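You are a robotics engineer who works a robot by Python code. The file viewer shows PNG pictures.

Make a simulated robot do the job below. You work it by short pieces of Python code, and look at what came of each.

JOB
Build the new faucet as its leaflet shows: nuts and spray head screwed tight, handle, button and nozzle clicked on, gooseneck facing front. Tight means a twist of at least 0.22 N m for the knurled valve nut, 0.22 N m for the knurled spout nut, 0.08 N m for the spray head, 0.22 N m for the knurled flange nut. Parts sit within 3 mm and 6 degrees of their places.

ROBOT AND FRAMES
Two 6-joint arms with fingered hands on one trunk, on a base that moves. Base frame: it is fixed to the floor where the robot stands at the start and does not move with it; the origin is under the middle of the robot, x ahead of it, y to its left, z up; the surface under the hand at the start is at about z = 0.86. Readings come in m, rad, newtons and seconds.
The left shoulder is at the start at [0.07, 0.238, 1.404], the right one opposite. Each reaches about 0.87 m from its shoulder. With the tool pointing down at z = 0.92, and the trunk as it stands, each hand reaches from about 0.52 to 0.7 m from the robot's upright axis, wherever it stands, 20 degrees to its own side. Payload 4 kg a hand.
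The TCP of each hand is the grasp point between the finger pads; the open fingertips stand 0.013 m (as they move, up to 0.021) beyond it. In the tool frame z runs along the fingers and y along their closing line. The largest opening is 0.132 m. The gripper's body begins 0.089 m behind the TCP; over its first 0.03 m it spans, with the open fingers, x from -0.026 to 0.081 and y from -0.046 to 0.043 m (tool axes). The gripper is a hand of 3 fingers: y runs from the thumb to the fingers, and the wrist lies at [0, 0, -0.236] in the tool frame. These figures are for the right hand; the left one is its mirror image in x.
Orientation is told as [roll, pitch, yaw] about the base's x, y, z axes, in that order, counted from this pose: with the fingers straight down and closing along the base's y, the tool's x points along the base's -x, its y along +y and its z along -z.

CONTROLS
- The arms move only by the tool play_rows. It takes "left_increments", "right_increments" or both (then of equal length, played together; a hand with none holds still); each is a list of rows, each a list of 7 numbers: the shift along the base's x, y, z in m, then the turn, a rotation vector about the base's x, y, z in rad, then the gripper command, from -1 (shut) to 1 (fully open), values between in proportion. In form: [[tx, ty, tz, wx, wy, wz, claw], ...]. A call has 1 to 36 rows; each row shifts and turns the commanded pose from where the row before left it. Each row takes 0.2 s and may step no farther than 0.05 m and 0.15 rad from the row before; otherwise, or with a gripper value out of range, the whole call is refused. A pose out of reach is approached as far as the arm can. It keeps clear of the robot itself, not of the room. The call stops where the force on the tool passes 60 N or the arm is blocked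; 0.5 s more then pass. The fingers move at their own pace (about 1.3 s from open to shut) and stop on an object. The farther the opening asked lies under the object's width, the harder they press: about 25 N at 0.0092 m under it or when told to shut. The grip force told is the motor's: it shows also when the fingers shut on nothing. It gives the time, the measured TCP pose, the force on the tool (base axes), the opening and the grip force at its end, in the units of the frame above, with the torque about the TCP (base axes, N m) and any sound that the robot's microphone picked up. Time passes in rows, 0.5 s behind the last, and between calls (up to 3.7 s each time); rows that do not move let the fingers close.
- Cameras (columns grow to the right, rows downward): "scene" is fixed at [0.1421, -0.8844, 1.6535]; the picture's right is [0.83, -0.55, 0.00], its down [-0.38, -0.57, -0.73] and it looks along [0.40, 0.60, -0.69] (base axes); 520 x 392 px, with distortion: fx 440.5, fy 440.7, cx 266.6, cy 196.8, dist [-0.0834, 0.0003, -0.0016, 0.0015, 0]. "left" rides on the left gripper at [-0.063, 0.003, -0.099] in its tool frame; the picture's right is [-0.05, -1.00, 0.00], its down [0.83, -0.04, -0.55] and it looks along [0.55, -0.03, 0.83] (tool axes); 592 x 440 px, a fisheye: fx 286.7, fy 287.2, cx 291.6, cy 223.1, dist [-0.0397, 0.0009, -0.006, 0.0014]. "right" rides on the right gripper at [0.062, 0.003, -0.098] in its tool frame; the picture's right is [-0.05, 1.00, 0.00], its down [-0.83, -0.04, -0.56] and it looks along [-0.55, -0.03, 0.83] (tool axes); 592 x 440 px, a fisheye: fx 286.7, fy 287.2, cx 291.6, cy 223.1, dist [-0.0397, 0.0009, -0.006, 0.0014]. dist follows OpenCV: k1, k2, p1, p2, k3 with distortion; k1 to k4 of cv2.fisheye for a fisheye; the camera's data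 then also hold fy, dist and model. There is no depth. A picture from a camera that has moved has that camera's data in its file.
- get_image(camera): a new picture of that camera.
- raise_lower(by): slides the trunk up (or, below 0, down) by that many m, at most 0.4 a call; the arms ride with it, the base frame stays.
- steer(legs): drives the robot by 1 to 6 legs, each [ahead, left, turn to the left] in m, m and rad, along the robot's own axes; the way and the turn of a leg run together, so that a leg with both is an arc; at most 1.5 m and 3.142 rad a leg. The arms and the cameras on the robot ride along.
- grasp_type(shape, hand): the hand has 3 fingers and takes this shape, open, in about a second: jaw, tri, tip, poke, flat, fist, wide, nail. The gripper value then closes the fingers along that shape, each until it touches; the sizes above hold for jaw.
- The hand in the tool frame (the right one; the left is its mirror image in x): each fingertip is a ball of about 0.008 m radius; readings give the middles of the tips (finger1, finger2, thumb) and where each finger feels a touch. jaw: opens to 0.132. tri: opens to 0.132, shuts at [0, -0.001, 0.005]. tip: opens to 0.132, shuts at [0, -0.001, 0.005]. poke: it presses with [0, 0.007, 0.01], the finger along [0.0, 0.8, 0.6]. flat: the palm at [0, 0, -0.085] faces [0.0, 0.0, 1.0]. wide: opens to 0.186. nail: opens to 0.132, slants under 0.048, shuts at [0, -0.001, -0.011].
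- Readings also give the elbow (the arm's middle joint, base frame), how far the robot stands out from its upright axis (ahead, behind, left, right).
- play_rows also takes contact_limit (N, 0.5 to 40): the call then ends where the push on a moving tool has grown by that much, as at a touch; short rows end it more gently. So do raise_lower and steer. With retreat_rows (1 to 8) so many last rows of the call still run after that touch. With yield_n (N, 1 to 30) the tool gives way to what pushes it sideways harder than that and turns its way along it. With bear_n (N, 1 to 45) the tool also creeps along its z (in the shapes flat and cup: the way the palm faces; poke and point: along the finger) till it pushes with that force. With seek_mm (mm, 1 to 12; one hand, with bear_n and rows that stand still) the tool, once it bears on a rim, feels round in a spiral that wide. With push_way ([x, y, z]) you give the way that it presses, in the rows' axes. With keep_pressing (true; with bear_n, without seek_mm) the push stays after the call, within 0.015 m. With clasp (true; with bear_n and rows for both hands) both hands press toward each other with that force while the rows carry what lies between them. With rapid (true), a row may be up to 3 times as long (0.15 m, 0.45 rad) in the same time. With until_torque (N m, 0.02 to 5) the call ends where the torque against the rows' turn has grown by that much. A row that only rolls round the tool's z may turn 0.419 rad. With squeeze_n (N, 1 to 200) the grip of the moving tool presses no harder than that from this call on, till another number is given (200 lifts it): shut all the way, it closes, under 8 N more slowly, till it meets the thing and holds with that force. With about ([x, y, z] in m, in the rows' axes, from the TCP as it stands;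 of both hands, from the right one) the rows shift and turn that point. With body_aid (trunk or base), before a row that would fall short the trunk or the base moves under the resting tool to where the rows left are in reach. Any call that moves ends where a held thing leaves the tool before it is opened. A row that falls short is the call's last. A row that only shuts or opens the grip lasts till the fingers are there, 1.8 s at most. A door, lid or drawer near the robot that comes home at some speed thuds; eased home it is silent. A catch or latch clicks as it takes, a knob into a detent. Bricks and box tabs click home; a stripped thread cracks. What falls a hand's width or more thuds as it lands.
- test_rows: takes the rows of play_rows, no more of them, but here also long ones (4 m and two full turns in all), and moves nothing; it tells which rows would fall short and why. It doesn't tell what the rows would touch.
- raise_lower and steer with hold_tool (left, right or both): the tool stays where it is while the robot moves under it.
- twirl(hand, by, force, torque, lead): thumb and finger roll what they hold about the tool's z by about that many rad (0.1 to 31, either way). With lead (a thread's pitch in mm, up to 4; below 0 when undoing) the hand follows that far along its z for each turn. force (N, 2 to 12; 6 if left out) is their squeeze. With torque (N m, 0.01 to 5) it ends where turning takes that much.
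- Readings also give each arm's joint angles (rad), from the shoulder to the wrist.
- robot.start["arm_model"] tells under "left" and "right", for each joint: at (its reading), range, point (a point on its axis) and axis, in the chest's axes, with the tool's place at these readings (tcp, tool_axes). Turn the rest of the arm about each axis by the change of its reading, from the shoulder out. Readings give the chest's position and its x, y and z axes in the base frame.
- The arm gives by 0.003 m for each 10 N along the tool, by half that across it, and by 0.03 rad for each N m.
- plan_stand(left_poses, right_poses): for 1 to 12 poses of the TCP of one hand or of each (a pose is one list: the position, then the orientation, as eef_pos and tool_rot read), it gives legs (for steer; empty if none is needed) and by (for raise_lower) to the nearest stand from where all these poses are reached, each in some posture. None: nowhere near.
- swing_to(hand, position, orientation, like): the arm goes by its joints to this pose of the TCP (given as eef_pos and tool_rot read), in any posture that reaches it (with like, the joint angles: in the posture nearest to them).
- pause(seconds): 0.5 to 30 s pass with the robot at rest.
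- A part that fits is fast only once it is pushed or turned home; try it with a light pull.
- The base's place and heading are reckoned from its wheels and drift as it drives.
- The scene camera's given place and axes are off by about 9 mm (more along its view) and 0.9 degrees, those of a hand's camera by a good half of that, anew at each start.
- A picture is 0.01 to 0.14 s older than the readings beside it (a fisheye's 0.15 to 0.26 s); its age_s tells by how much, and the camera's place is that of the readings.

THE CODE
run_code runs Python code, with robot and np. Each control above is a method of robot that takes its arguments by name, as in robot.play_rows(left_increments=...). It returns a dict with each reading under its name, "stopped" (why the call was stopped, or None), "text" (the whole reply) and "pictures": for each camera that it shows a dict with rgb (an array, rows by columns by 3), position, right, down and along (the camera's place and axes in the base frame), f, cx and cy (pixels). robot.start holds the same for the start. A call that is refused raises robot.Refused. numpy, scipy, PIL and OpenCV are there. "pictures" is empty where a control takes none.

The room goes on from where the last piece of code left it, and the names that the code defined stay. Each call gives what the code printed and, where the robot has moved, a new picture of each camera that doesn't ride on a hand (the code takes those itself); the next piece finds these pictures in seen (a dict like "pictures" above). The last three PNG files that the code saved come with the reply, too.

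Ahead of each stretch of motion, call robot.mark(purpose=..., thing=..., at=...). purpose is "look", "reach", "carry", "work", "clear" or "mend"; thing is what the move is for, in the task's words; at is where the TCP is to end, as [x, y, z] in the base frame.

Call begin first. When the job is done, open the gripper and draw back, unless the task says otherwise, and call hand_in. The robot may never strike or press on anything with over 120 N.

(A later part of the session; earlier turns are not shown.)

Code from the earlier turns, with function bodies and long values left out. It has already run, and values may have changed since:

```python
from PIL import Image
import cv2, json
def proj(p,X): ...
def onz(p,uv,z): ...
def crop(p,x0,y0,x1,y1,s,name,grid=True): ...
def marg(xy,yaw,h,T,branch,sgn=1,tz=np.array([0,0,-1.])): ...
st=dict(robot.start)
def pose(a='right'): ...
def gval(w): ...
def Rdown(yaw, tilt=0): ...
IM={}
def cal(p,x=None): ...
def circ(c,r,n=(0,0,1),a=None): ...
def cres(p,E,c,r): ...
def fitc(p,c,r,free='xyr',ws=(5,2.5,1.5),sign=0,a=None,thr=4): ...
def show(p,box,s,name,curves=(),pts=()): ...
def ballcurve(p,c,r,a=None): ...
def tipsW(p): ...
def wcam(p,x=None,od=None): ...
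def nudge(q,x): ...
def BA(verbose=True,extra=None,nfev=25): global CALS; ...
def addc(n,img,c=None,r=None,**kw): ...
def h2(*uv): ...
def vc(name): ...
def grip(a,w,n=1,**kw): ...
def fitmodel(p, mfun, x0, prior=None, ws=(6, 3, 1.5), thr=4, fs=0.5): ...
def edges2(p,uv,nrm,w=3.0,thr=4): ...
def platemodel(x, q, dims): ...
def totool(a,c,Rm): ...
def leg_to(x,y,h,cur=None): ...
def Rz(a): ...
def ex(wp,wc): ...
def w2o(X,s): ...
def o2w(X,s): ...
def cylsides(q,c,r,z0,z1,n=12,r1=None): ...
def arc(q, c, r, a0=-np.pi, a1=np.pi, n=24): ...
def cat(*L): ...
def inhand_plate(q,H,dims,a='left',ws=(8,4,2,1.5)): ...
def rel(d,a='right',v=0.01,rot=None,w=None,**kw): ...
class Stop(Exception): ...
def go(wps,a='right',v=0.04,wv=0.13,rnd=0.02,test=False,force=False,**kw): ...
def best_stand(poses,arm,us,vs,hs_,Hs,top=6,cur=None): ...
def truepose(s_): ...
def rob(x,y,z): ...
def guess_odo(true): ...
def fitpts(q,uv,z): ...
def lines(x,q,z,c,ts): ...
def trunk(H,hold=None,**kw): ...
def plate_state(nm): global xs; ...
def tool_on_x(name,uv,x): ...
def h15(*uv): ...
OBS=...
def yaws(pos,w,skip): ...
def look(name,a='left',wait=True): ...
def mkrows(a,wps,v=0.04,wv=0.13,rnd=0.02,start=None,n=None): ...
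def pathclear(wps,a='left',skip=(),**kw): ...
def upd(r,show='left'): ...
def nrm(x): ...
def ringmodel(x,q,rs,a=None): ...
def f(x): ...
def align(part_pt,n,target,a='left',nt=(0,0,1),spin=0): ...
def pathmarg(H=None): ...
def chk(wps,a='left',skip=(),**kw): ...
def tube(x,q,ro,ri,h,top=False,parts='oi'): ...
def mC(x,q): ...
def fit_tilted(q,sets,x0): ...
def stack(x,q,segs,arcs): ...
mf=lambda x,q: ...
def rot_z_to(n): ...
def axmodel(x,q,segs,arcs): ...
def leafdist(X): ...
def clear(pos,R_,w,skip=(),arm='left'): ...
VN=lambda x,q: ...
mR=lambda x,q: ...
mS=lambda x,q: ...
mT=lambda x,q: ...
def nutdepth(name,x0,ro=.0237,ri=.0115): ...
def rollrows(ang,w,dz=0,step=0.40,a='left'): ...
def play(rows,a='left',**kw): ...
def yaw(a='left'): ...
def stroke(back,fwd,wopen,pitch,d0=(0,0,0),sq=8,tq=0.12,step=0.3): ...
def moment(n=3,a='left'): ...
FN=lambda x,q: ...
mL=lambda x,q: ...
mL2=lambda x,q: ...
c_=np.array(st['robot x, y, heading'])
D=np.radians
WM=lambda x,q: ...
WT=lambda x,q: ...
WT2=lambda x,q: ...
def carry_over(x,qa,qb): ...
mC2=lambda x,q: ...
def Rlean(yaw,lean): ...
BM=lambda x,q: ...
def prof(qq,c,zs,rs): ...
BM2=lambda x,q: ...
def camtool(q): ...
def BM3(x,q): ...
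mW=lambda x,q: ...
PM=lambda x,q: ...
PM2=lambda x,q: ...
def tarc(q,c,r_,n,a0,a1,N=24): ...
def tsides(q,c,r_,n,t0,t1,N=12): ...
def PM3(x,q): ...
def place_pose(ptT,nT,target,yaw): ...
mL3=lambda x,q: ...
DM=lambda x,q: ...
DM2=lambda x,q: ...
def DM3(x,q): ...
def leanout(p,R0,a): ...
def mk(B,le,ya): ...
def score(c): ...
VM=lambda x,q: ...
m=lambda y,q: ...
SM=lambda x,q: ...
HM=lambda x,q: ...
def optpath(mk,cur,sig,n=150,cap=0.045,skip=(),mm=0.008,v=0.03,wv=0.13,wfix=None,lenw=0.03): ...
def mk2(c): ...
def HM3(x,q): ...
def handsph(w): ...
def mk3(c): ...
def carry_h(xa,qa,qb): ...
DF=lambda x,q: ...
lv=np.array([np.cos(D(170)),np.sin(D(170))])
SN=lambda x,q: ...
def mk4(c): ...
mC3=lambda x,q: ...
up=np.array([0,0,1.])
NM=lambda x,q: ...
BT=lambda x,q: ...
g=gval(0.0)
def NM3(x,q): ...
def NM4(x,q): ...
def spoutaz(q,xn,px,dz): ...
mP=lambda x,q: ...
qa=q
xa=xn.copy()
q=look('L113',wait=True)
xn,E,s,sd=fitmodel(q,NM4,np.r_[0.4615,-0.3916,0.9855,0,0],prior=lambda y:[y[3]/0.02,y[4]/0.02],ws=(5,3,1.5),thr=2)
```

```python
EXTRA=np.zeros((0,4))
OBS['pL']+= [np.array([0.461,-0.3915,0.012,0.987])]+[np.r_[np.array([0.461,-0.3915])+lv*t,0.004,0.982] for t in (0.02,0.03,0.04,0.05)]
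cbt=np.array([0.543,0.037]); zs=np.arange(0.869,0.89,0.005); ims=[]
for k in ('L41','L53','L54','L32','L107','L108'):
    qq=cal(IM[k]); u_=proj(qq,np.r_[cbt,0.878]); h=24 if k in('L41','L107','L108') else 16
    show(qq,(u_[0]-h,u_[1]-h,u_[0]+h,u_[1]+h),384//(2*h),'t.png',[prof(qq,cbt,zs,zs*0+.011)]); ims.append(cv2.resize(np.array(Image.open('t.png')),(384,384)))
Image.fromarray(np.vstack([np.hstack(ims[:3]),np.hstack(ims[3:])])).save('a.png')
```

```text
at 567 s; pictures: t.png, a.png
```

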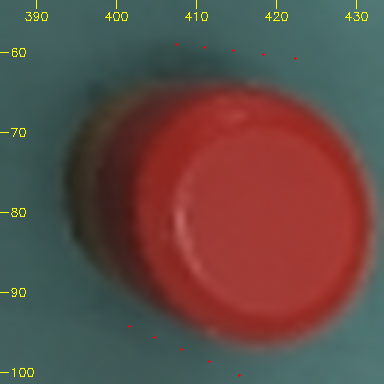

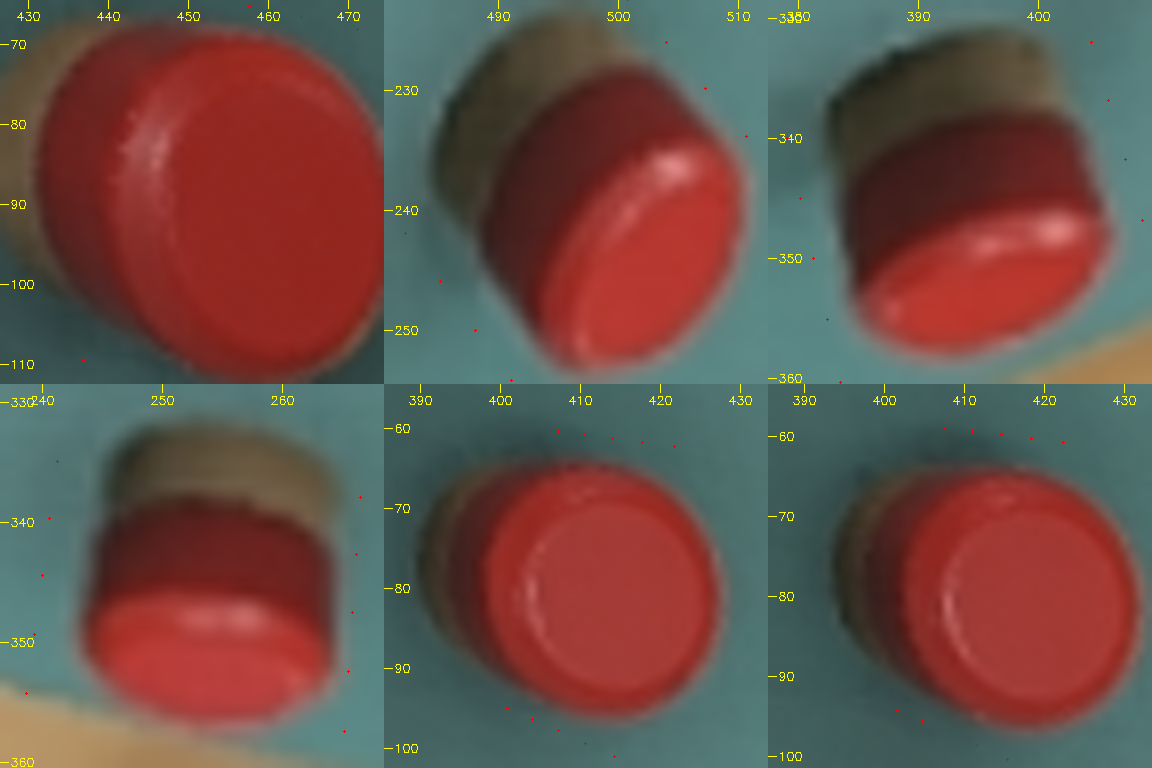

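```python
P_,R_=pose('left')
wps=[(P_+[0,0.002,0.04],R_,0.034),(np.array([0.50,-0.28,1.015]),Rdown(D(183)),0.034),(np.array([0.55,-0.05,0.95]),Rdown(D(188)),0.034),(np.array([0.5428,0.0367,0.913]),Rdown(D(190)),0.032)]
chk(wps,v=0.035,rnd=0.012)
robot.mark(purpose='reach',thing='red button',at=[0.5428,0.0367,0.887])
r=go(wps,'left',v=0.035,rnd=0.012)
q=look('L114')
BM_=lambda x,q: cat(tarc(q,x[:3],.0088,up,1.3,5.0,30),tarc(q,x[:3]-[0,0,x[3]],.0088,up,-1.0,1.0,12),tarc(q,np.r_[x[:2],.869],x[4],up,-1.0,1.0,12),ringmodel(np.r_[x[:2],x[2]+.0015,0,0],q,[.0065]))
xb,E,s,sd=fitmodel(q,BM_,[0.5428,0.0367,0.883,.007,.0088],prior=lambda y:[(y[2]-.883)/0.002,(y[4]-.0088)/0.0005],ws=(5,2.5,1.5),thr=2); print(xb,s,sd)
Pc=camtool(q); print(Pc,(xb[:3]-Pc)@q['tool'][1])
show(q,(250,140,330,220),11,'a.png',[BM_(xb,q)[0]],E)
```

```text
clear [6, 17, 17, 37, 67, 93, 110, 104, 107, 118, 121, 91, 63, 37, 22, 22]
reach [51, 32, 28, 27, 30, 42, 60, 83, 87, 66, 48, 34, 24, 19, 17, 18]
l t571.2  pos [0.5423 0.0361 0.9134] rpy [ 0.002 -0.002 -2.973] F [-0.6, -0.3, 0.2] M [-0.02, -0.01, -0.01] w 0.0322 g 0.1 chest 1.483
[0.543  0.0364 0.8824 0.0072 0.0066] (71, 76, 0.29) [0.0003 0.0001 0.0007 0.0004 0.0004]
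[0.5414 0.0351 0.9125] [ 0.0019 -0.0012  0.0301]
at 572 s; pictures: scene, a.png
```

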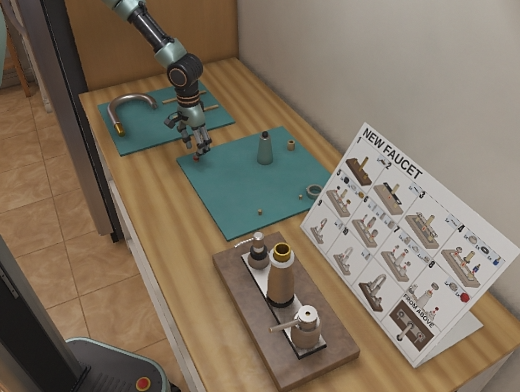

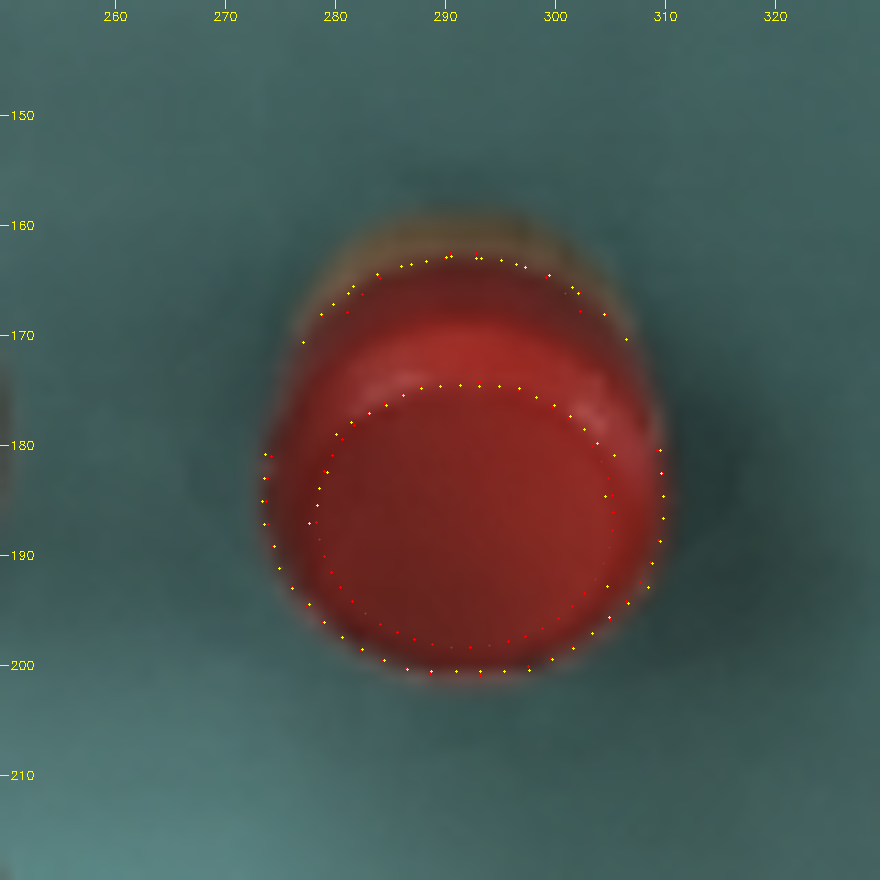

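```python
g=gval(0.026); d=q['tool'][1]@np.array([0.0012,-0.002,0])
r=play([[float(d[0]),float(d[1]),-0.014,0,0,0,g],[0,0,-0.009,0,0,0,g],[0,0,-0.004,0,0,0,g]])
r=grip('left',0.0,squeeze_n=6)
robot.mark(purpose='carry',thing='red button',at=[0.4258,-0.5925,0.995])
g=gval(0.0)
r=play([[0,0,0.005,0,0,0,g],[0,0,0.008,0,0,0,g],[0.002,0,0.012,0,0,0,g]])
q=look('L115'); crop(q,230,130,350,270,7,'a.png'); print(st['left_fingertips'])
```

```text
l t572.6  pos [0.5422 0.0372 0.8872] rpy [-0.001 -0.004 -2.972] F [0.5, 0.8, 0.0] M [0.0, -0.02, 0.01] w 0.0267 g 0.1 chest 1.483
l t573.9  pos [0.5423 0.0375 0.8873] rpy [ 0.001 -0.005 -2.972] F [0.2, 0.2, 0.7] M [-0.03, 0.03, 0.01] w 0.0084 g 4.4 chest 1.483
   left_mean force : [0.18, 0.06, 0.12]
   left_touch : [[-0.0074, 0.0065, 0.0051], [0.0066, 0.0083, 0.0055], [-0.0013, -0.0066, 0.0037]]
l t574.9  pos [0.5457 0.0374 0.9117] rpy [ 0.    -0.005 -2.972] F [0.1, -0.2, 0.2] M [0.0, 0.03, 0.0] w 0.0085 g 4.8 chest 1.483
   left_touch : [[-0.0066, 0.0073, 0.0051], [0.0064, 0.0076, 0.0053], [-0.0002, -0.0063, 0.0039]]
[[-0.0121, 0.0109, 0.006], [0.012, 0.0122, 0.0048], [0.0003, -0.014, 0.004]]
at 575 s; pictures: scene, a.png
```

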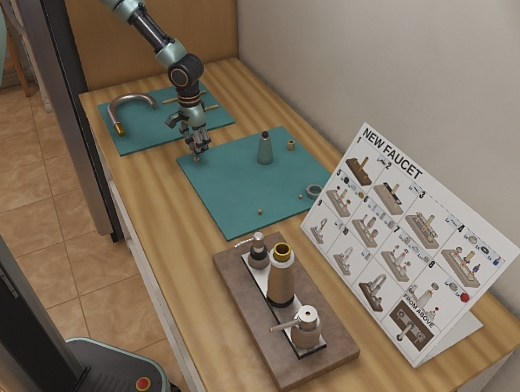

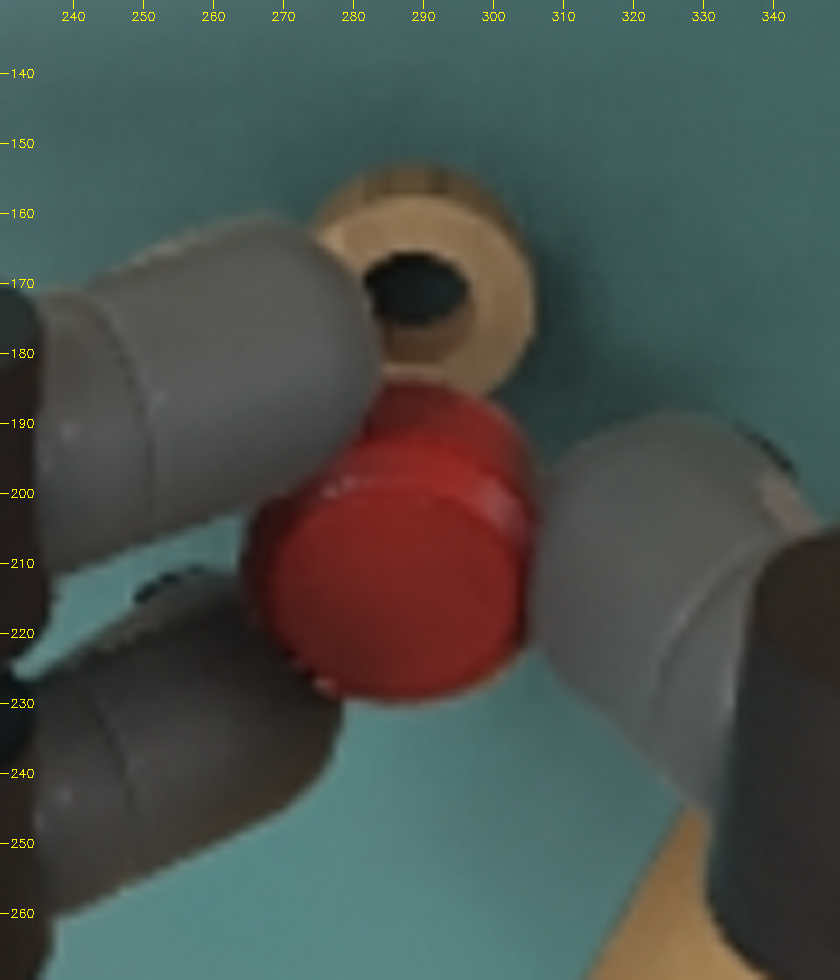

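```python
def BM5(x,q):
    n=nrm(x); c=x[:3]
    return cat(tarc(q,c,.0088,n,-0.7,0.2,8),tarc(q,c,.0088,n,2.7,4.2,12),tarc(q,c,.0088,n,1.35,1.8,4),tarc(q,c-n*x[5],.0088,n,-0.9,0.15,10),tarc(q,c+n*.0015,.0068,n,-1.6,1.6,16))
Pc=camtool(q); R_=q['tool'][1]
xn,E,s,sd=fitmodel(q,BM5,np.r_[Pc+R_@[0.0007,0.0012,0.0035],0,0,.0072],prior=lambda y:[y[3]/0.01,y[4]/0.01,(y[5]-.0072)/.0005],ws=(5,3,1.5),thr=2); print(xn,s,sd,(xn[:3]-Pc)@R_)
show(q,(250,170,320,240),12,'a.png',[BM5(xn,q)[0]],E)
OBS['button']=[np.array([0.543,0.0365,0.009,0.876])]
cT=(xn[:3]-Pc)@R_
Re=Rdown(D(190)); Pe=np.array([0.4257,-0.593,1.005+0.154])-Re@cT
def mk5(c):
    W=[]
    for b in c: W.append((b[:3],leanout(b[:3],Rdown(D(190)),D(np.clip(b[3],0,10))),0.0))
    return W+[(Pe,Re,0.0)]
optpath.i0=3; optpath.i1=None
wps=optpath(mk5,[[0.62,-0.05,1.0,3],[0.655,-0.27,1.10,6],[0.56,-0.50,1.15,3]],np.array([.008,.008,.008,1]),wfix=0.009,n=200,v=0.038,cap=0.05)
chk(wps,v=0.038,rnd=0.012); go(wps,'left',v=0.038,rnd=0.012,test=True)
```

```text
[0.5462 0.0362 0.911  0.0019 0.0001 0.0074] (39, 44, 0.31) [0.0004 0.0001 0.0006 0.006  0.0049 0.0003] [-0.      0.0013  0.0015]
[[0.552, -0.132, 0.975, -8.974], [0.559, -0.271, 1.034, 8.14], [0.466, -0.529, 1.135, 1.885]] [0.03  0.05  0.009 0.682]
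clear [31, 54, 87, 113, 122, 120, 115, 120, 133, 113, 92, 83, 86, 66, 51, 55, 69, 85, 109, 122]
reach [20, 24, 33, 46, 63, 79, 97, 87, 72, 54, 36, 22, 14, 9, 8, 11, 16, 22, 31, 26]
20 every row is in reach
left fingertips at the last pose, as now bent (base frame): [[0.416, -0.604, 1.155], [0.439, -0.6, 1.157], [0.423, -0.577, 1.157]]
at 575 s; pictures: scene, a.png
```

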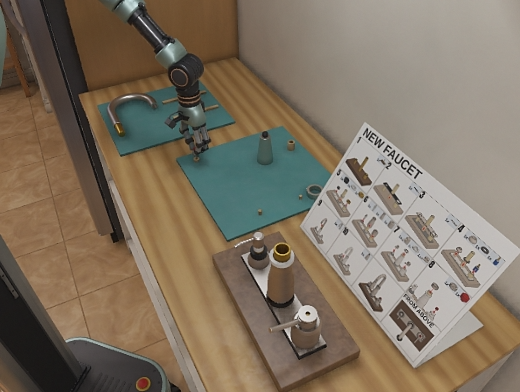

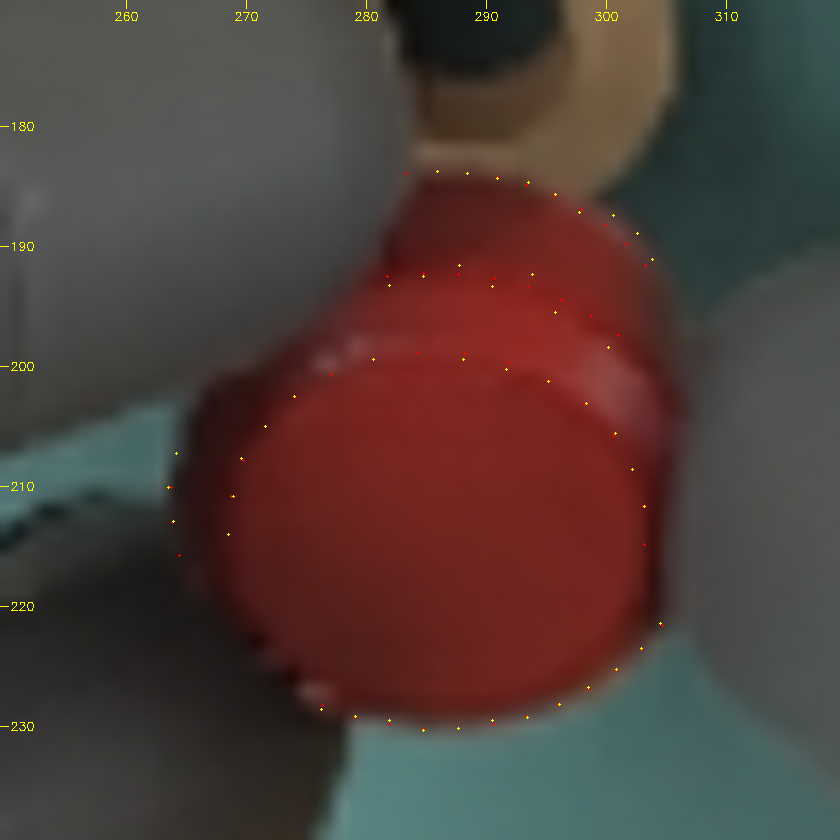

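```python
r=go(wps,'left',v=0.038,rnd=0.012)
r=trunk(1.333)
qa=q; xa=xn.copy(); q=look('L116'); Pc=camtool(q); R_=q['tool'][1]
xn,E,s,sd=fitmodel(q,BM5,np.r_[carry_over(xa,qa,q),xa[5]],prior=lambda y:[y[3]/0.01,y[4]/0.01,(y[5]-.0072)/.0005,((y[:3]-Pc)@R_[:,0]-0.0006)/0.0004],ws=(3,1.5),thr=2); print(xn,s,sd,(xn[:3]-Pc)@R_)
HT=lambda x,q: cat(tarc(q,x[:3],.017,up,-1.25,0.4,24),tarc(q,x[:3],.017,up,2.6,3.7,10),tarc(q,np.r_[x[:2],x[2]-.0245],.0226,up,0.1,0.6,8),tarc(q,np.r_[x[:2],x[2]-.0775],.0272,up,-0.3,1.0,14))
xh,E2,s,sd=fitmodel(q,HT,[0.4257,-0.593,0.982],prior=lambda y:[(y[2]-.982)/0.002],ws=(5,3,1.5),thr=2); print(xh,s,sd)
show(q,(220,90,360,250),6,'a.png',[BM5(xn,q)[0],HT(xh,q)[0],circ(xh,.0043)],E+E2)
```

```text
l t580.5  pos [ 0.4257 -0.5915  1.1627] rpy [ 0.003  0.011 -2.96 ] F [-0.3, -0.2, -0.7] M [0.02, 0.01, -0.02] w 0.0085 g 4.0 chest 1.483
   left_touch : [[-0.0072, 0.0064, 0.0047], [0.0074, 0.0076, 0.0052], [0.0002, -0.0065, 0.0043]]
l t583.0  pos [ 0.4256 -0.5923  1.0126] rpy [ 0.003  0.009 -2.96 ] F [-0.2, 0.6, 0.2] M [0.01, 0.02, -0.02] w 0.0085 g 4.5 chest 1.335
   left_touch : [[-0.0066, 0.0058, 0.0053], [0.0063, 0.0082, 0.0051], [-0.0001, -0.0074, 0.004]]
[ 0.4262 -0.5938  1.0086  0.0018 -0.0006  0.0075] (45, 46, 0.29) [0.0002 0.0001 0.0003 0.0056 0.005  0.0003] [0.0005 0.0015 0.0027]
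[ 0.427  -0.5919  0.9815] (40, 43, 0.33) [0.0002 0.0001 0.0006]
at 583 s; pictures: scene, a.png
```

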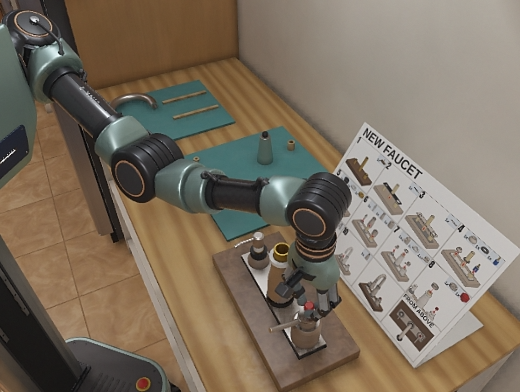

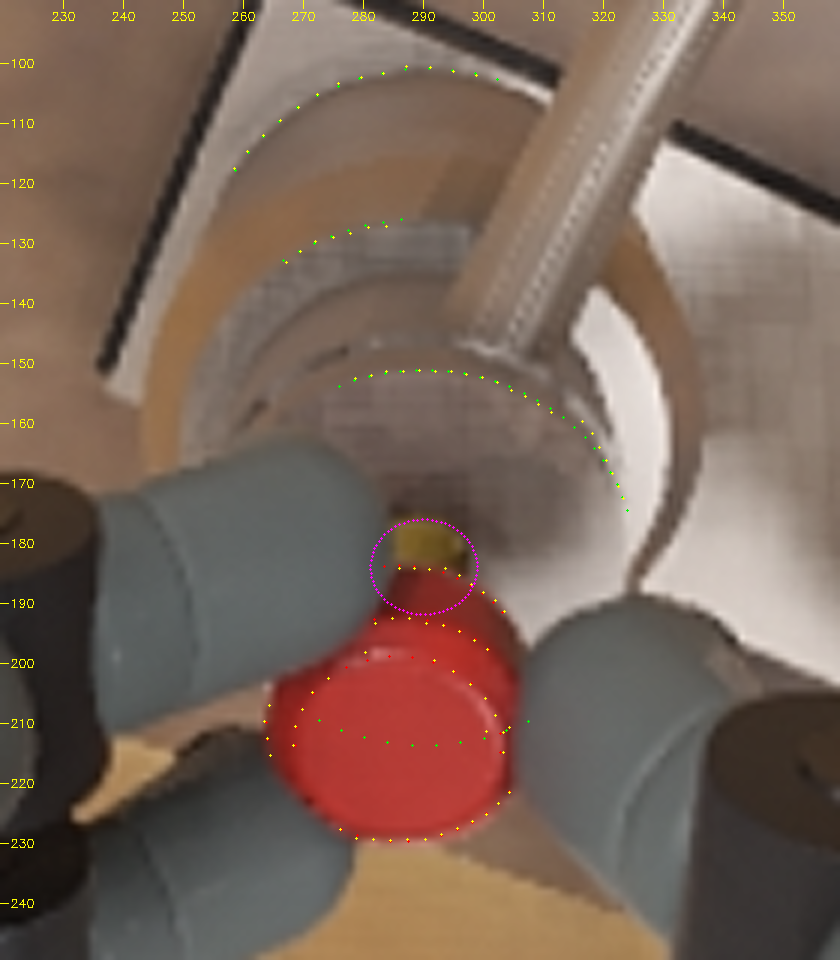

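```python
r=play([[0.0004,0.001,-0.006,0,0,0,g],[0.0004,0.0009,-0.005,0,0,0,g]])
qa=q; xa=xn.copy(); q=look('L117'); Pc=camtool(q); R_=q['tool'][1]
xn,E,s,sd=fitmodel(q,BM5,np.r_[carry_over(xa,qa,q),xa[5]],prior=lambda y:[y[3]/0.01,y[4]/0.01,(y[5]-.0072)/.0005,((y[:3]-Pc)@R_[:,0]-0.0006)/0.0004],ws=(3,1.5),thr=2); print(xn,s,sd,(xn[:3]-Pc)@R_)
HT=lambda x,q: cat(tarc(q,x[:3],.017,up,-1.0,0.2,24),tarc(q,x[:3],.017,up,2.9,3.9,10),tarc(q,np.r_[x[:2],x[2]-.0245],.0226,up,0.0,0.7,8),tarc(q,np.r_[x[:2],x[2]-.0775],.0272,up,-0.3,1.0,14))
xh,E2,s,sd=fitmodel(q,HT,xh,prior=lambda y:[(y[2]-.9815)/0.002],ws=(4,2,1.5),thr=2); print(xh,s,sd,xh-xn[:3])
show(q,(220,90,360,250),6,'a.png',[BM5(xn,q)[0],HT(xh,q)[0],circ(xh,.0043)],E+E2)
```

```text
l t584.3  pos [ 0.4269 -0.5892  1.0019] rpy [ 0.003  0.009 -2.96 ] F [0.3, 0.5, -0.4] M [-0.02, 0.0, 0.02] w 0.0085 g 3.9 chest 1.335
   left_touch : [[-0.007, 0.0069, 0.0051], [0.0073, 0.0079, 0.0053], [0.0001, -0.0067, 0.0035]]
[ 0.4268 -0.5913  0.9976  0.0004  0.0006  0.0083] (45, 47, 0.29) [0.0002 0.0001 0.0003 0.0048 0.005  0.0003] [0.0006 0.0015 0.0027]
[ 0.4265 -0.5925  0.9818] (37, 37, 0.26) [0.0002 0.0001 0.0005] [-0.0003 -0.0012 -0.0158]
at 585 s; pictures: scene, a.png
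```

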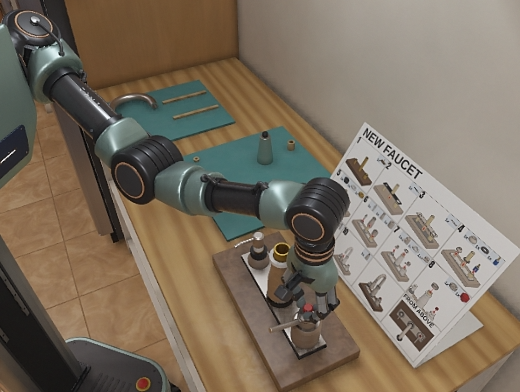

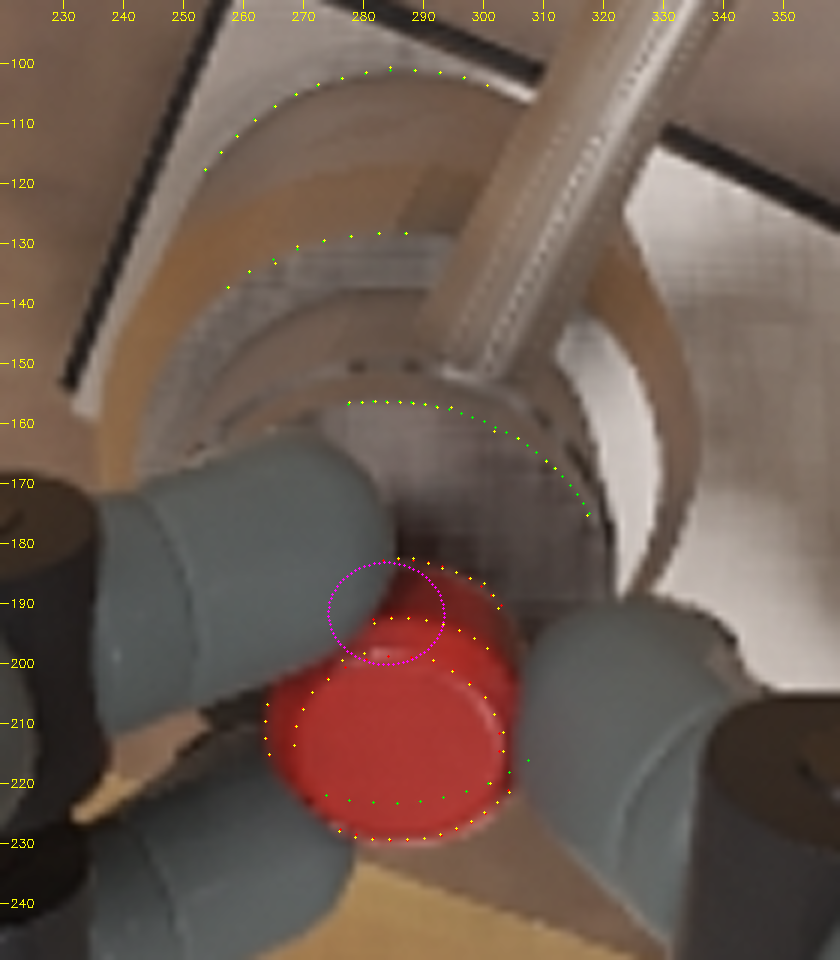

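```python
robot.mark(purpose='work',thing='red button',at=[0.4267,-0.5902,0.993])
r=play([[-0.0002,-0.0009,-0.001,0,0,0,g]]+[[0,0,-0.001,0,0,0,g]]*9,contact_limit=3.0)
qa=q; xa=xn.copy(); q=look('L118'); Pc=camtool(q); R_=q['tool'][1]
xn,E,s,sd=fitmodel(q,BM5,np.r_[carry_over(xa,qa,q),xa[5]],prior=lambda y:[y[3]/0.03,y[4]/0.03,(y[5]-.0072)/.0005,((y[:3]-Pc)@R_[:,0]-0.0006)/0.0004],ws=(3,1.5),thr=2); print(xn,s,sd,(xn[:3]-Pc)@R_)
xh,E2,s,sd=fitmodel(q,HT,xh,prior=lambda y:[(y[2]-.9815)/0.002],ws=(4,2,1.5),thr=2); print(xh,s,sd,xh-xn[:3])
show(q,(220,90,360,250),6,'a.png',[BM5(xn,q)[0],HT(xh,q)[0]],E+E2)
```

```text
l t586.8 STOP stopped in row 8 (left hand): the force on the tool changed by as much as was asked; the commanded pose now li pos [ 0.4256 -0.5909  0.9969] rpy [ 0.003  0.011 -2.96 ] F [0.1, -0.1, 1.0] M [0.03, 0.0, 0.0] w 0.0082 g 5.4 chest 1.335
   left_touch : [[-0.007, 0.0062, 0.0048], [0.0083, 0.0081, 0.0082], [0.0003, -0.0074, 0.0042]]
[ 0.4256 -0.5917  0.994   0.0181  0.0011  0.0073] (44, 46, 0.32) [0.0005 0.0001 0.0008 0.0173 0.0131 0.0003] [0.0003 0.0013 0.003 ]
[ 0.426  -0.5918  0.9817] (49, 51, 0.27) [0.0001 0.0001 0.0004] [ 0.0004 -0.0001 -0.0123]
at 587 s; pictures: scene, a.png
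```

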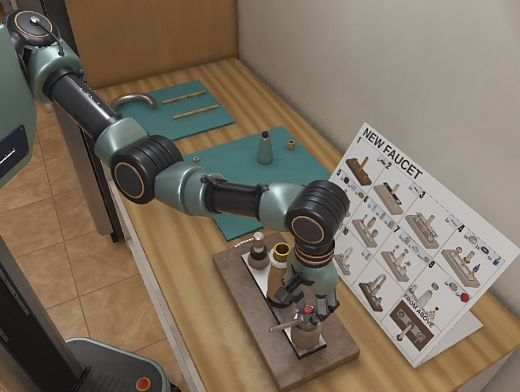

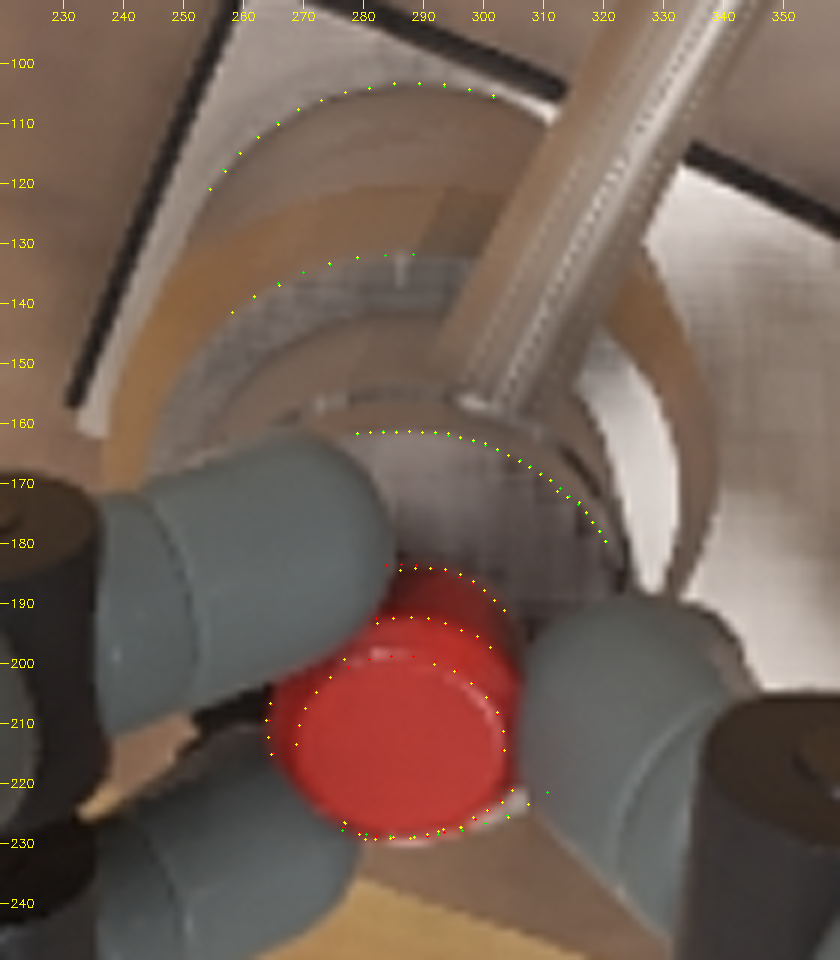

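```python
r=grip('left',0.0145)
qa=q; xa=xn.copy(); q=look('L119'); Pc=camtool(q); R_=q['tool'][1]
xh,E2,s,sd=fitmodel(q,HT,xh,prior=lambda y:[(y[2]-.9815)/0.002],ws=(4,2,1.5),thr=2); print(xh,s)
show(q,(240,140,340,250),9,'a.png',[circ(xh+[0,0,.0073],.0088),circ(xh+[0,0,.0123],.0088)])
```

```text
l t588.6  pos [ 0.4256 -0.5899  0.9966] rpy [ 0.003  0.011 -2.96 ] F [-0.6, 1.3, 1.0] M [-0.04, -0.04, 0.0] w 0.0134 g 0.1 chest 1.335
   left_mean force : [0.01, 0.31, 1.51]
   left_touch : [[-0.0102, 0.0133, 0.0148], [0.0076, 0.0153, 0.0147], None]
[ 0.4258 -0.5918  0.9821] (52, 53, 0.22)
at 589 s; pictures: scene, a.png
```

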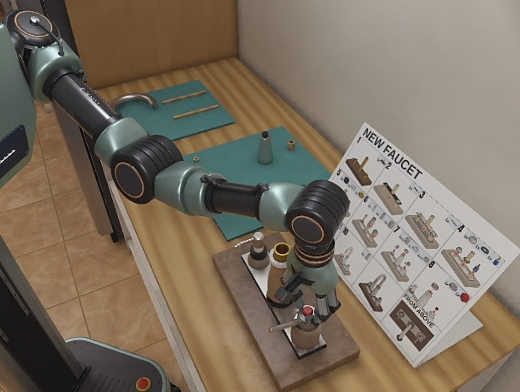

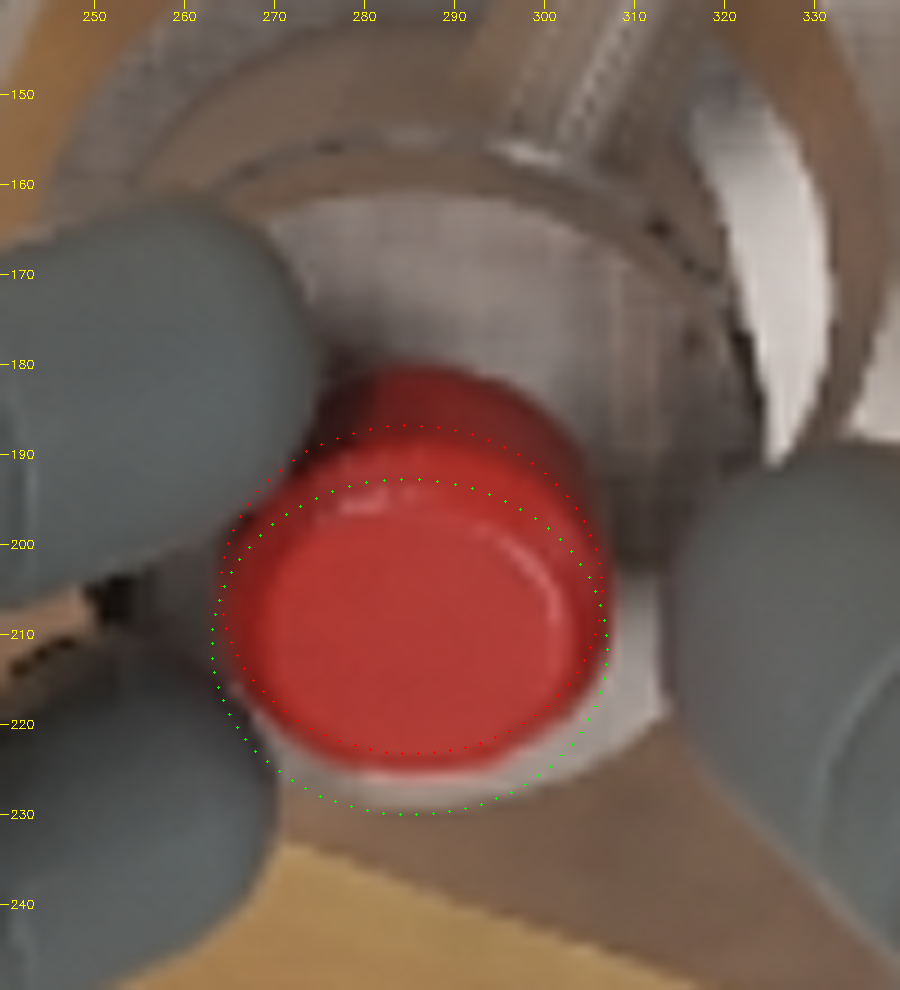

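```python
xb,E,s,sd=fitmodel(q,BM5,np.r_[xh+[0,0,.0086],0,0,.0073],prior=lambda y:[y[3]/0.03,y[4]/0.03,(y[5]-.0073)/.0003,(y[0]-xh[0])/.0003],ws=(3,1.5),thr=2); print(xb,xb[2]-xh[2])
tips=np.array(st['left_fingertips']); print(tips)
cb_=(xb[:3]-Pc)@R_; d=R_@np.array([cb_[0]-0.0006,cb_[1]-tips[2][1],0]); print(d)
g=gval(0.0145)
r=play([[0,0,0.009,0,0,0,g],[0,0,0.006,0,0,0,g],[float(d[0]/2),float(d[1]/2),0,0,0,0,g],[float(d[0]/2),float(d[1]/2),0,0,0,0,g]])
r=play([[0,0,-0.002,0,0,0,g]]*2+[[0,0,-0.001,0,0,0,g]]*9,contact_limit=12.0)
q=look('L120'); crop(q,220,120,380,270,6,'a.png')
```

```text
[ 0.4257 -0.5917  0.9913  0.0028  0.0038  0.0081] 0.009182417724521441
[[-0.0119  0.0153  0.0066]
 [ 0.0117  0.0159  0.0058]
 [-0.0004 -0.0181  0.0052]]
[ 0.0032 -0.0194  0.0001]
l t590.4  pos [ 0.4296 -0.6106  1.0113] rpy [ 0.001  0.009 -2.96 ] F [-0.6, -1.1, -0.2] M [0.02, 0.03, -0.01] w 0.0143 g 0.1 chest 1.335
l t593.2 STOP stopped in row 11 (left hand): the force on the tool changed by as much as was asked; the commanded pose now l pos [ 0.4297 -0.6099  1.007 ] rpy [ 0.001  0.011 -2.96 ] F [1.1, -0.6, 3.5] M [0.05, 0.01, -0.02] w 0.0132 g 0.2 chest 1.334
   left_touch : [None, None, [-0.0031, -0.0187, 0.0141]]
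   heard : snap
at 594 s; pictures: scene, a.png
```

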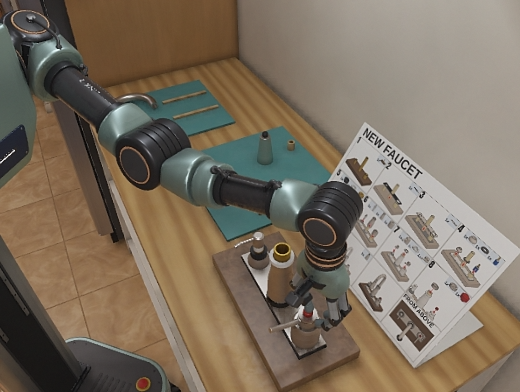

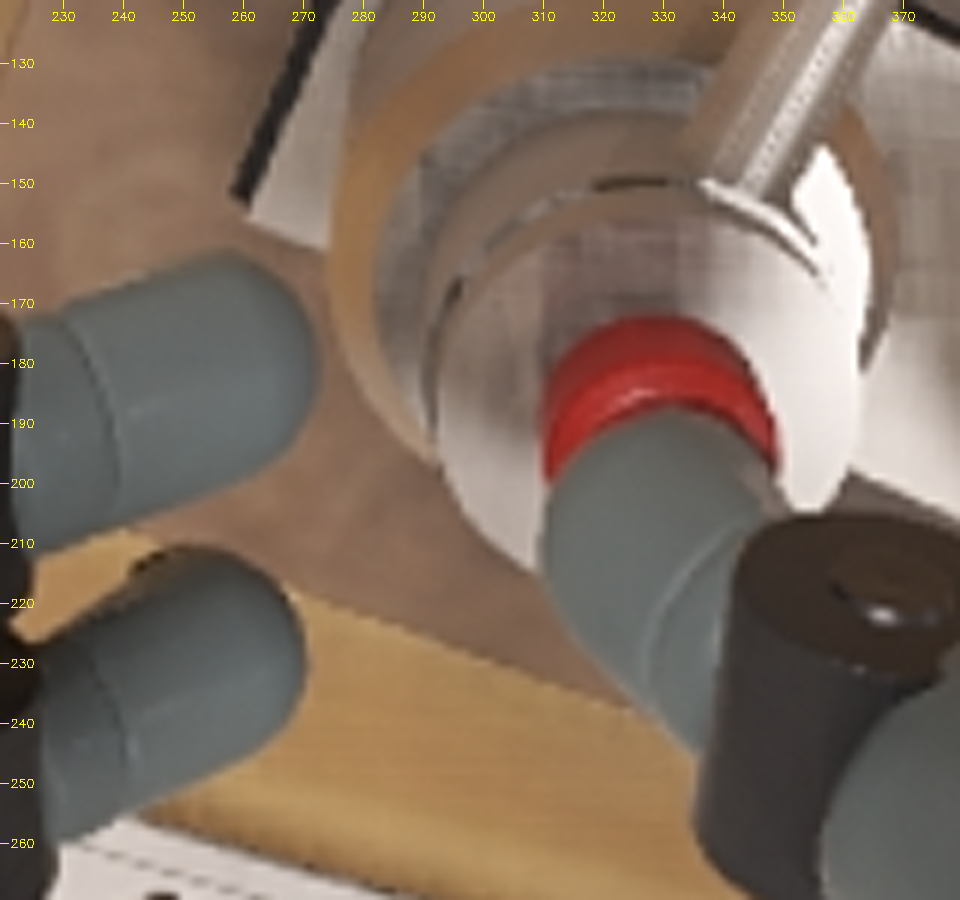

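```python
OBS['pR'].append(np.array([0.4258,-0.5925,0.009,0.993]))
print(onz(cal(IM['L101']),np.array([200.5,54.7]),0.881))
for y in range(100,300,10):
    p=np.array([0.7285,-0.2716,0.8865])
    print(y,clear(p,Rdown(D(y)),0.052,skip=('snut',)),clear(p+[0,0,0.03],Rdown(D(y)),0.052,skip=('snut',)))
print([int(1000*marg(c_[:2],c_[2],1.334,np.array([T]),0,1)[0][0]) for T in ([0.7285,-0.2716,0.8865],[0.7285,-0.2716,0.92])])
```

```text
[ 0.6869 -0.2628  0.881 ]
100 (-0.005, 'peg2') (0.024, 'peg2')
110 (-0.002, 'peg2') (0.024, 'peg2')
120 (0.003, 'peg2') (0.025, 'peg2')
130 (0.01, 'peg2') (0.025, 'leaflet')
140 (0.016, 'peg2') (0.024, 'leaflet')
150 (0.022, 'peg2') (0.026, 'leaflet')
160 (0.028, 'peg2') (0.025, 'leaflet')
170 (0.033, 'leaflet') (0.024, 'leaflet')
180 (0.034, 'leaflet') (0.026, 'leaflet')
190 (0.034, 'peg2') (0.031, 'leaflet')
200 (0.028, 'peg2') (0.035, 'leaflet')
210 (0.022, 'peg2') (0.035, 'leaflet')
220 (0.016, 'leaflet') (0.025, 'leaflet')
230 (0.007, 'leaflet') (0.015, 'leaflet')
240 (0.001, 'leaflet') (0.006, 'leaflet')
250 (-0.001, 'peg2') (-0.001, 'leaflet')
260 (-0.003, 'peg2') (-0.002, 'leaflet')
270 (-0.001, 'peg2') (0.002, 'leaflet')
280 (0.004, 'peg2') (0.011, 'leaflet')
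290 (0.009, 'peg2') (0.02, 'leaflet')
[23, 34]
at 594 s; pictures: none, as the robot has not moved
```

```python
P_,R_=pose('left')
def mk6(c):
    W=[(P_+[0,0,0.022],R_,0.03)]
    for b in c: W.append((b[:3],leanout(b[:3],Rdown(D(190)),D(np.clip(b[3],0,10))),0.052))
    return W+[(np.array([0.7285,-0.2716,0.917]),Rdown(D(190)),0.052)]
optpath.i0=2; optpath.i1=-2
wps=optpath(mk6,[[0.535,-0.565,1.04,0],[0.57,-0.39,0.97,9],[0.65,-0.255,0.945,4]],np.array([.006,.006,.006,1]),skip=('pR',),n=250,v=0.032)
chk(wps,v=0.032,rnd=0.012)
robot.mark(purpose='reach',thing='knurled spout nut',at=[0.7285,-0.2716,0.8865])
assert min(clear(p,R__,w)[0] for p,R__,w in mkrows.path[2:])>0.018
r=go(wps,'left',v=0.032,rnd=0.012)
q=look('L121')
SN2=lambda x,q: cat(ringmodel(np.r_[x[:3],0,0],q,[.0219,.016]),arc(q,[x[0],x[1],.869],.0219,-1,1))
xs_,E,s,sd=fitmodel(q,SN2,[0.7285,-0.2716,0.886],ws=(6,3,1.5),thr=2); Pc=camtool(q); print(xs_,s,Pc,(xs_-Pc)@q['tool'][1])
show(q,(200,80,380,260),5,'a.png',[SN2(xs_,q)[0]],E)
```

```text
[[0.536, -0.562, 1.039, -3.0], [0.58, -0.38, 0.974, 14.989], [0.65, -0.241, 0.948, 4.773]] [0.015 0.032 0.011 0.553]
clear [18, 34, 32, 43, 59, 59, 53, 43, 44, 59, 65, 55, 44, 33, 32, 48, 50, 32, 23, 21]
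reach [13, 14, 14, 12, 12, 30, 19, 12, 10, 11, 16, 20, 23, 27, 34, 42, 48, 56, 50, 33]
l t598.8  pos [ 0.7278 -0.2706  0.9155] rpy [-0.004 -0.005 -2.968] F [-0.2, 0.4, -0.1] M [0.0, 0.0, 0.04] w 0.0526 g 0.1 chest 1.335
[ 0.727  -0.2721  0.8859] (108, 115, 0.37) [ 0.7268 -0.2704  0.9153] [0.0001 0.0018 0.0294]
at 599 s; pictures: scene, a.png
```

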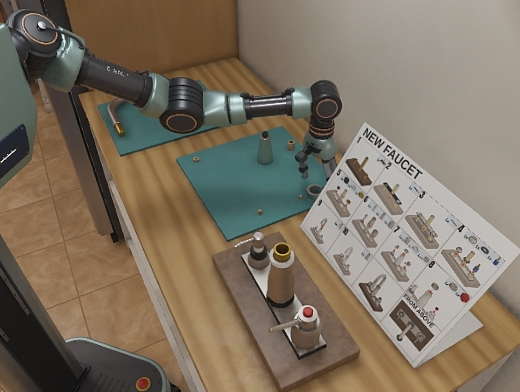

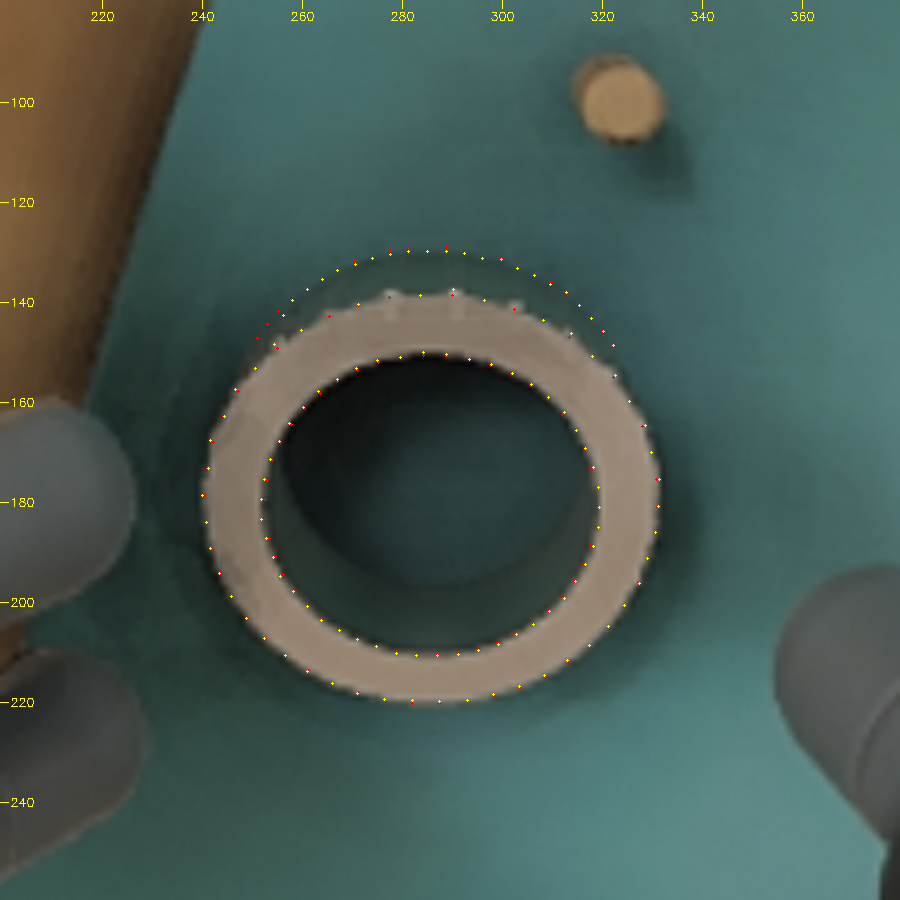

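```python
g=gval(0.05); d=q['tool'][1]@np.array([-0.0005,0.0014,0])
r=play([[float(d[0]),float(d[1]),-0.014,0,0,0,g],[0,0,-0.010,0,0,0,g],[0,0,-0.005,0,0,0,g]])
r=grip('left',0.0,squeeze_n=9)
robot.mark(purpose='carry',thing='knurled spout nut',at=[0.443,-0.492,1.056])
OBS.pop('snut',None); P_,R_=pose('left')
wps=[(P_+[0,0.002,0.02],R_,0.0),(np.array([0.675,-0.225,0.935]),R_,0.0)]
r=go(wps,'left',v=0.025,rnd=0.008)
q=look('L122'); Pc=camtool(q); R_=q['tool'][1]
SN3=lambda x,q: cat(ringmodel(x,q,[.0219,.016]),tube(x,q,.0219,.016,.017))
xn,E,s,sd=fitmodel(q,SN3,np.r_[Pc+R_@[0.0007,0,0.0005],0,0],prior=lambda y:[y[3]/0.03,y[4]/0.03],ws=(6,3,1.5),thr=2); print(xn,s,sd,(xn[:3]-Pc)@R_)
show(q,(200,120,380,300),5,'a.png',[SN3(xn,q)[0]],E)
```

```text
l t600.4  pos [ 0.7273 -0.2732  0.8859] rpy [-0.004 -0.005 -2.968] F [0.0, -0.7, 0.3] M [0.02, 0.03, 0.0] w 0.0509 g 0.1 chest 1.335
l t601.5  pos [ 0.7272 -0.2733  0.8858] rpy [-0.004 -0.005 -2.968] F [-0.7, 0.3, 0.3] M [0.0, -0.01, 0.0] w 0.0383 g 8.9 chest 1.335
   left_mean force : [0.19, -0.24, 0.22]
   left_touch : [[-0.0096, 0.0193, 0.0056], [0.0099, 0.0203, 0.0057], [0.0003, -0.021, 0.0047]]
l t603.0  pos [ 0.6761 -0.2256  0.9363] rpy [ 0.    -0.006 -2.967] F [-0.2, 0.5, -1.7] M [-0.01, 0.0, 0.02] w 0.0368 g 9.2 chest 1.335
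   left_touch : [[-0.0095, 0.0185, 0.0045], [0.0105, 0.02, 0.0049], [0.0011, -0.0209, 0.0048]]
[ 0.6753 -0.2265  0.935  -0.0376 -0.01  ] (140, 167, 0.39) [0.0001 0.0001 0.0002 0.0044 0.006 ] [0.0007 0.0005 0.001 ]
at 603 s; pictures: scene, a.png
```

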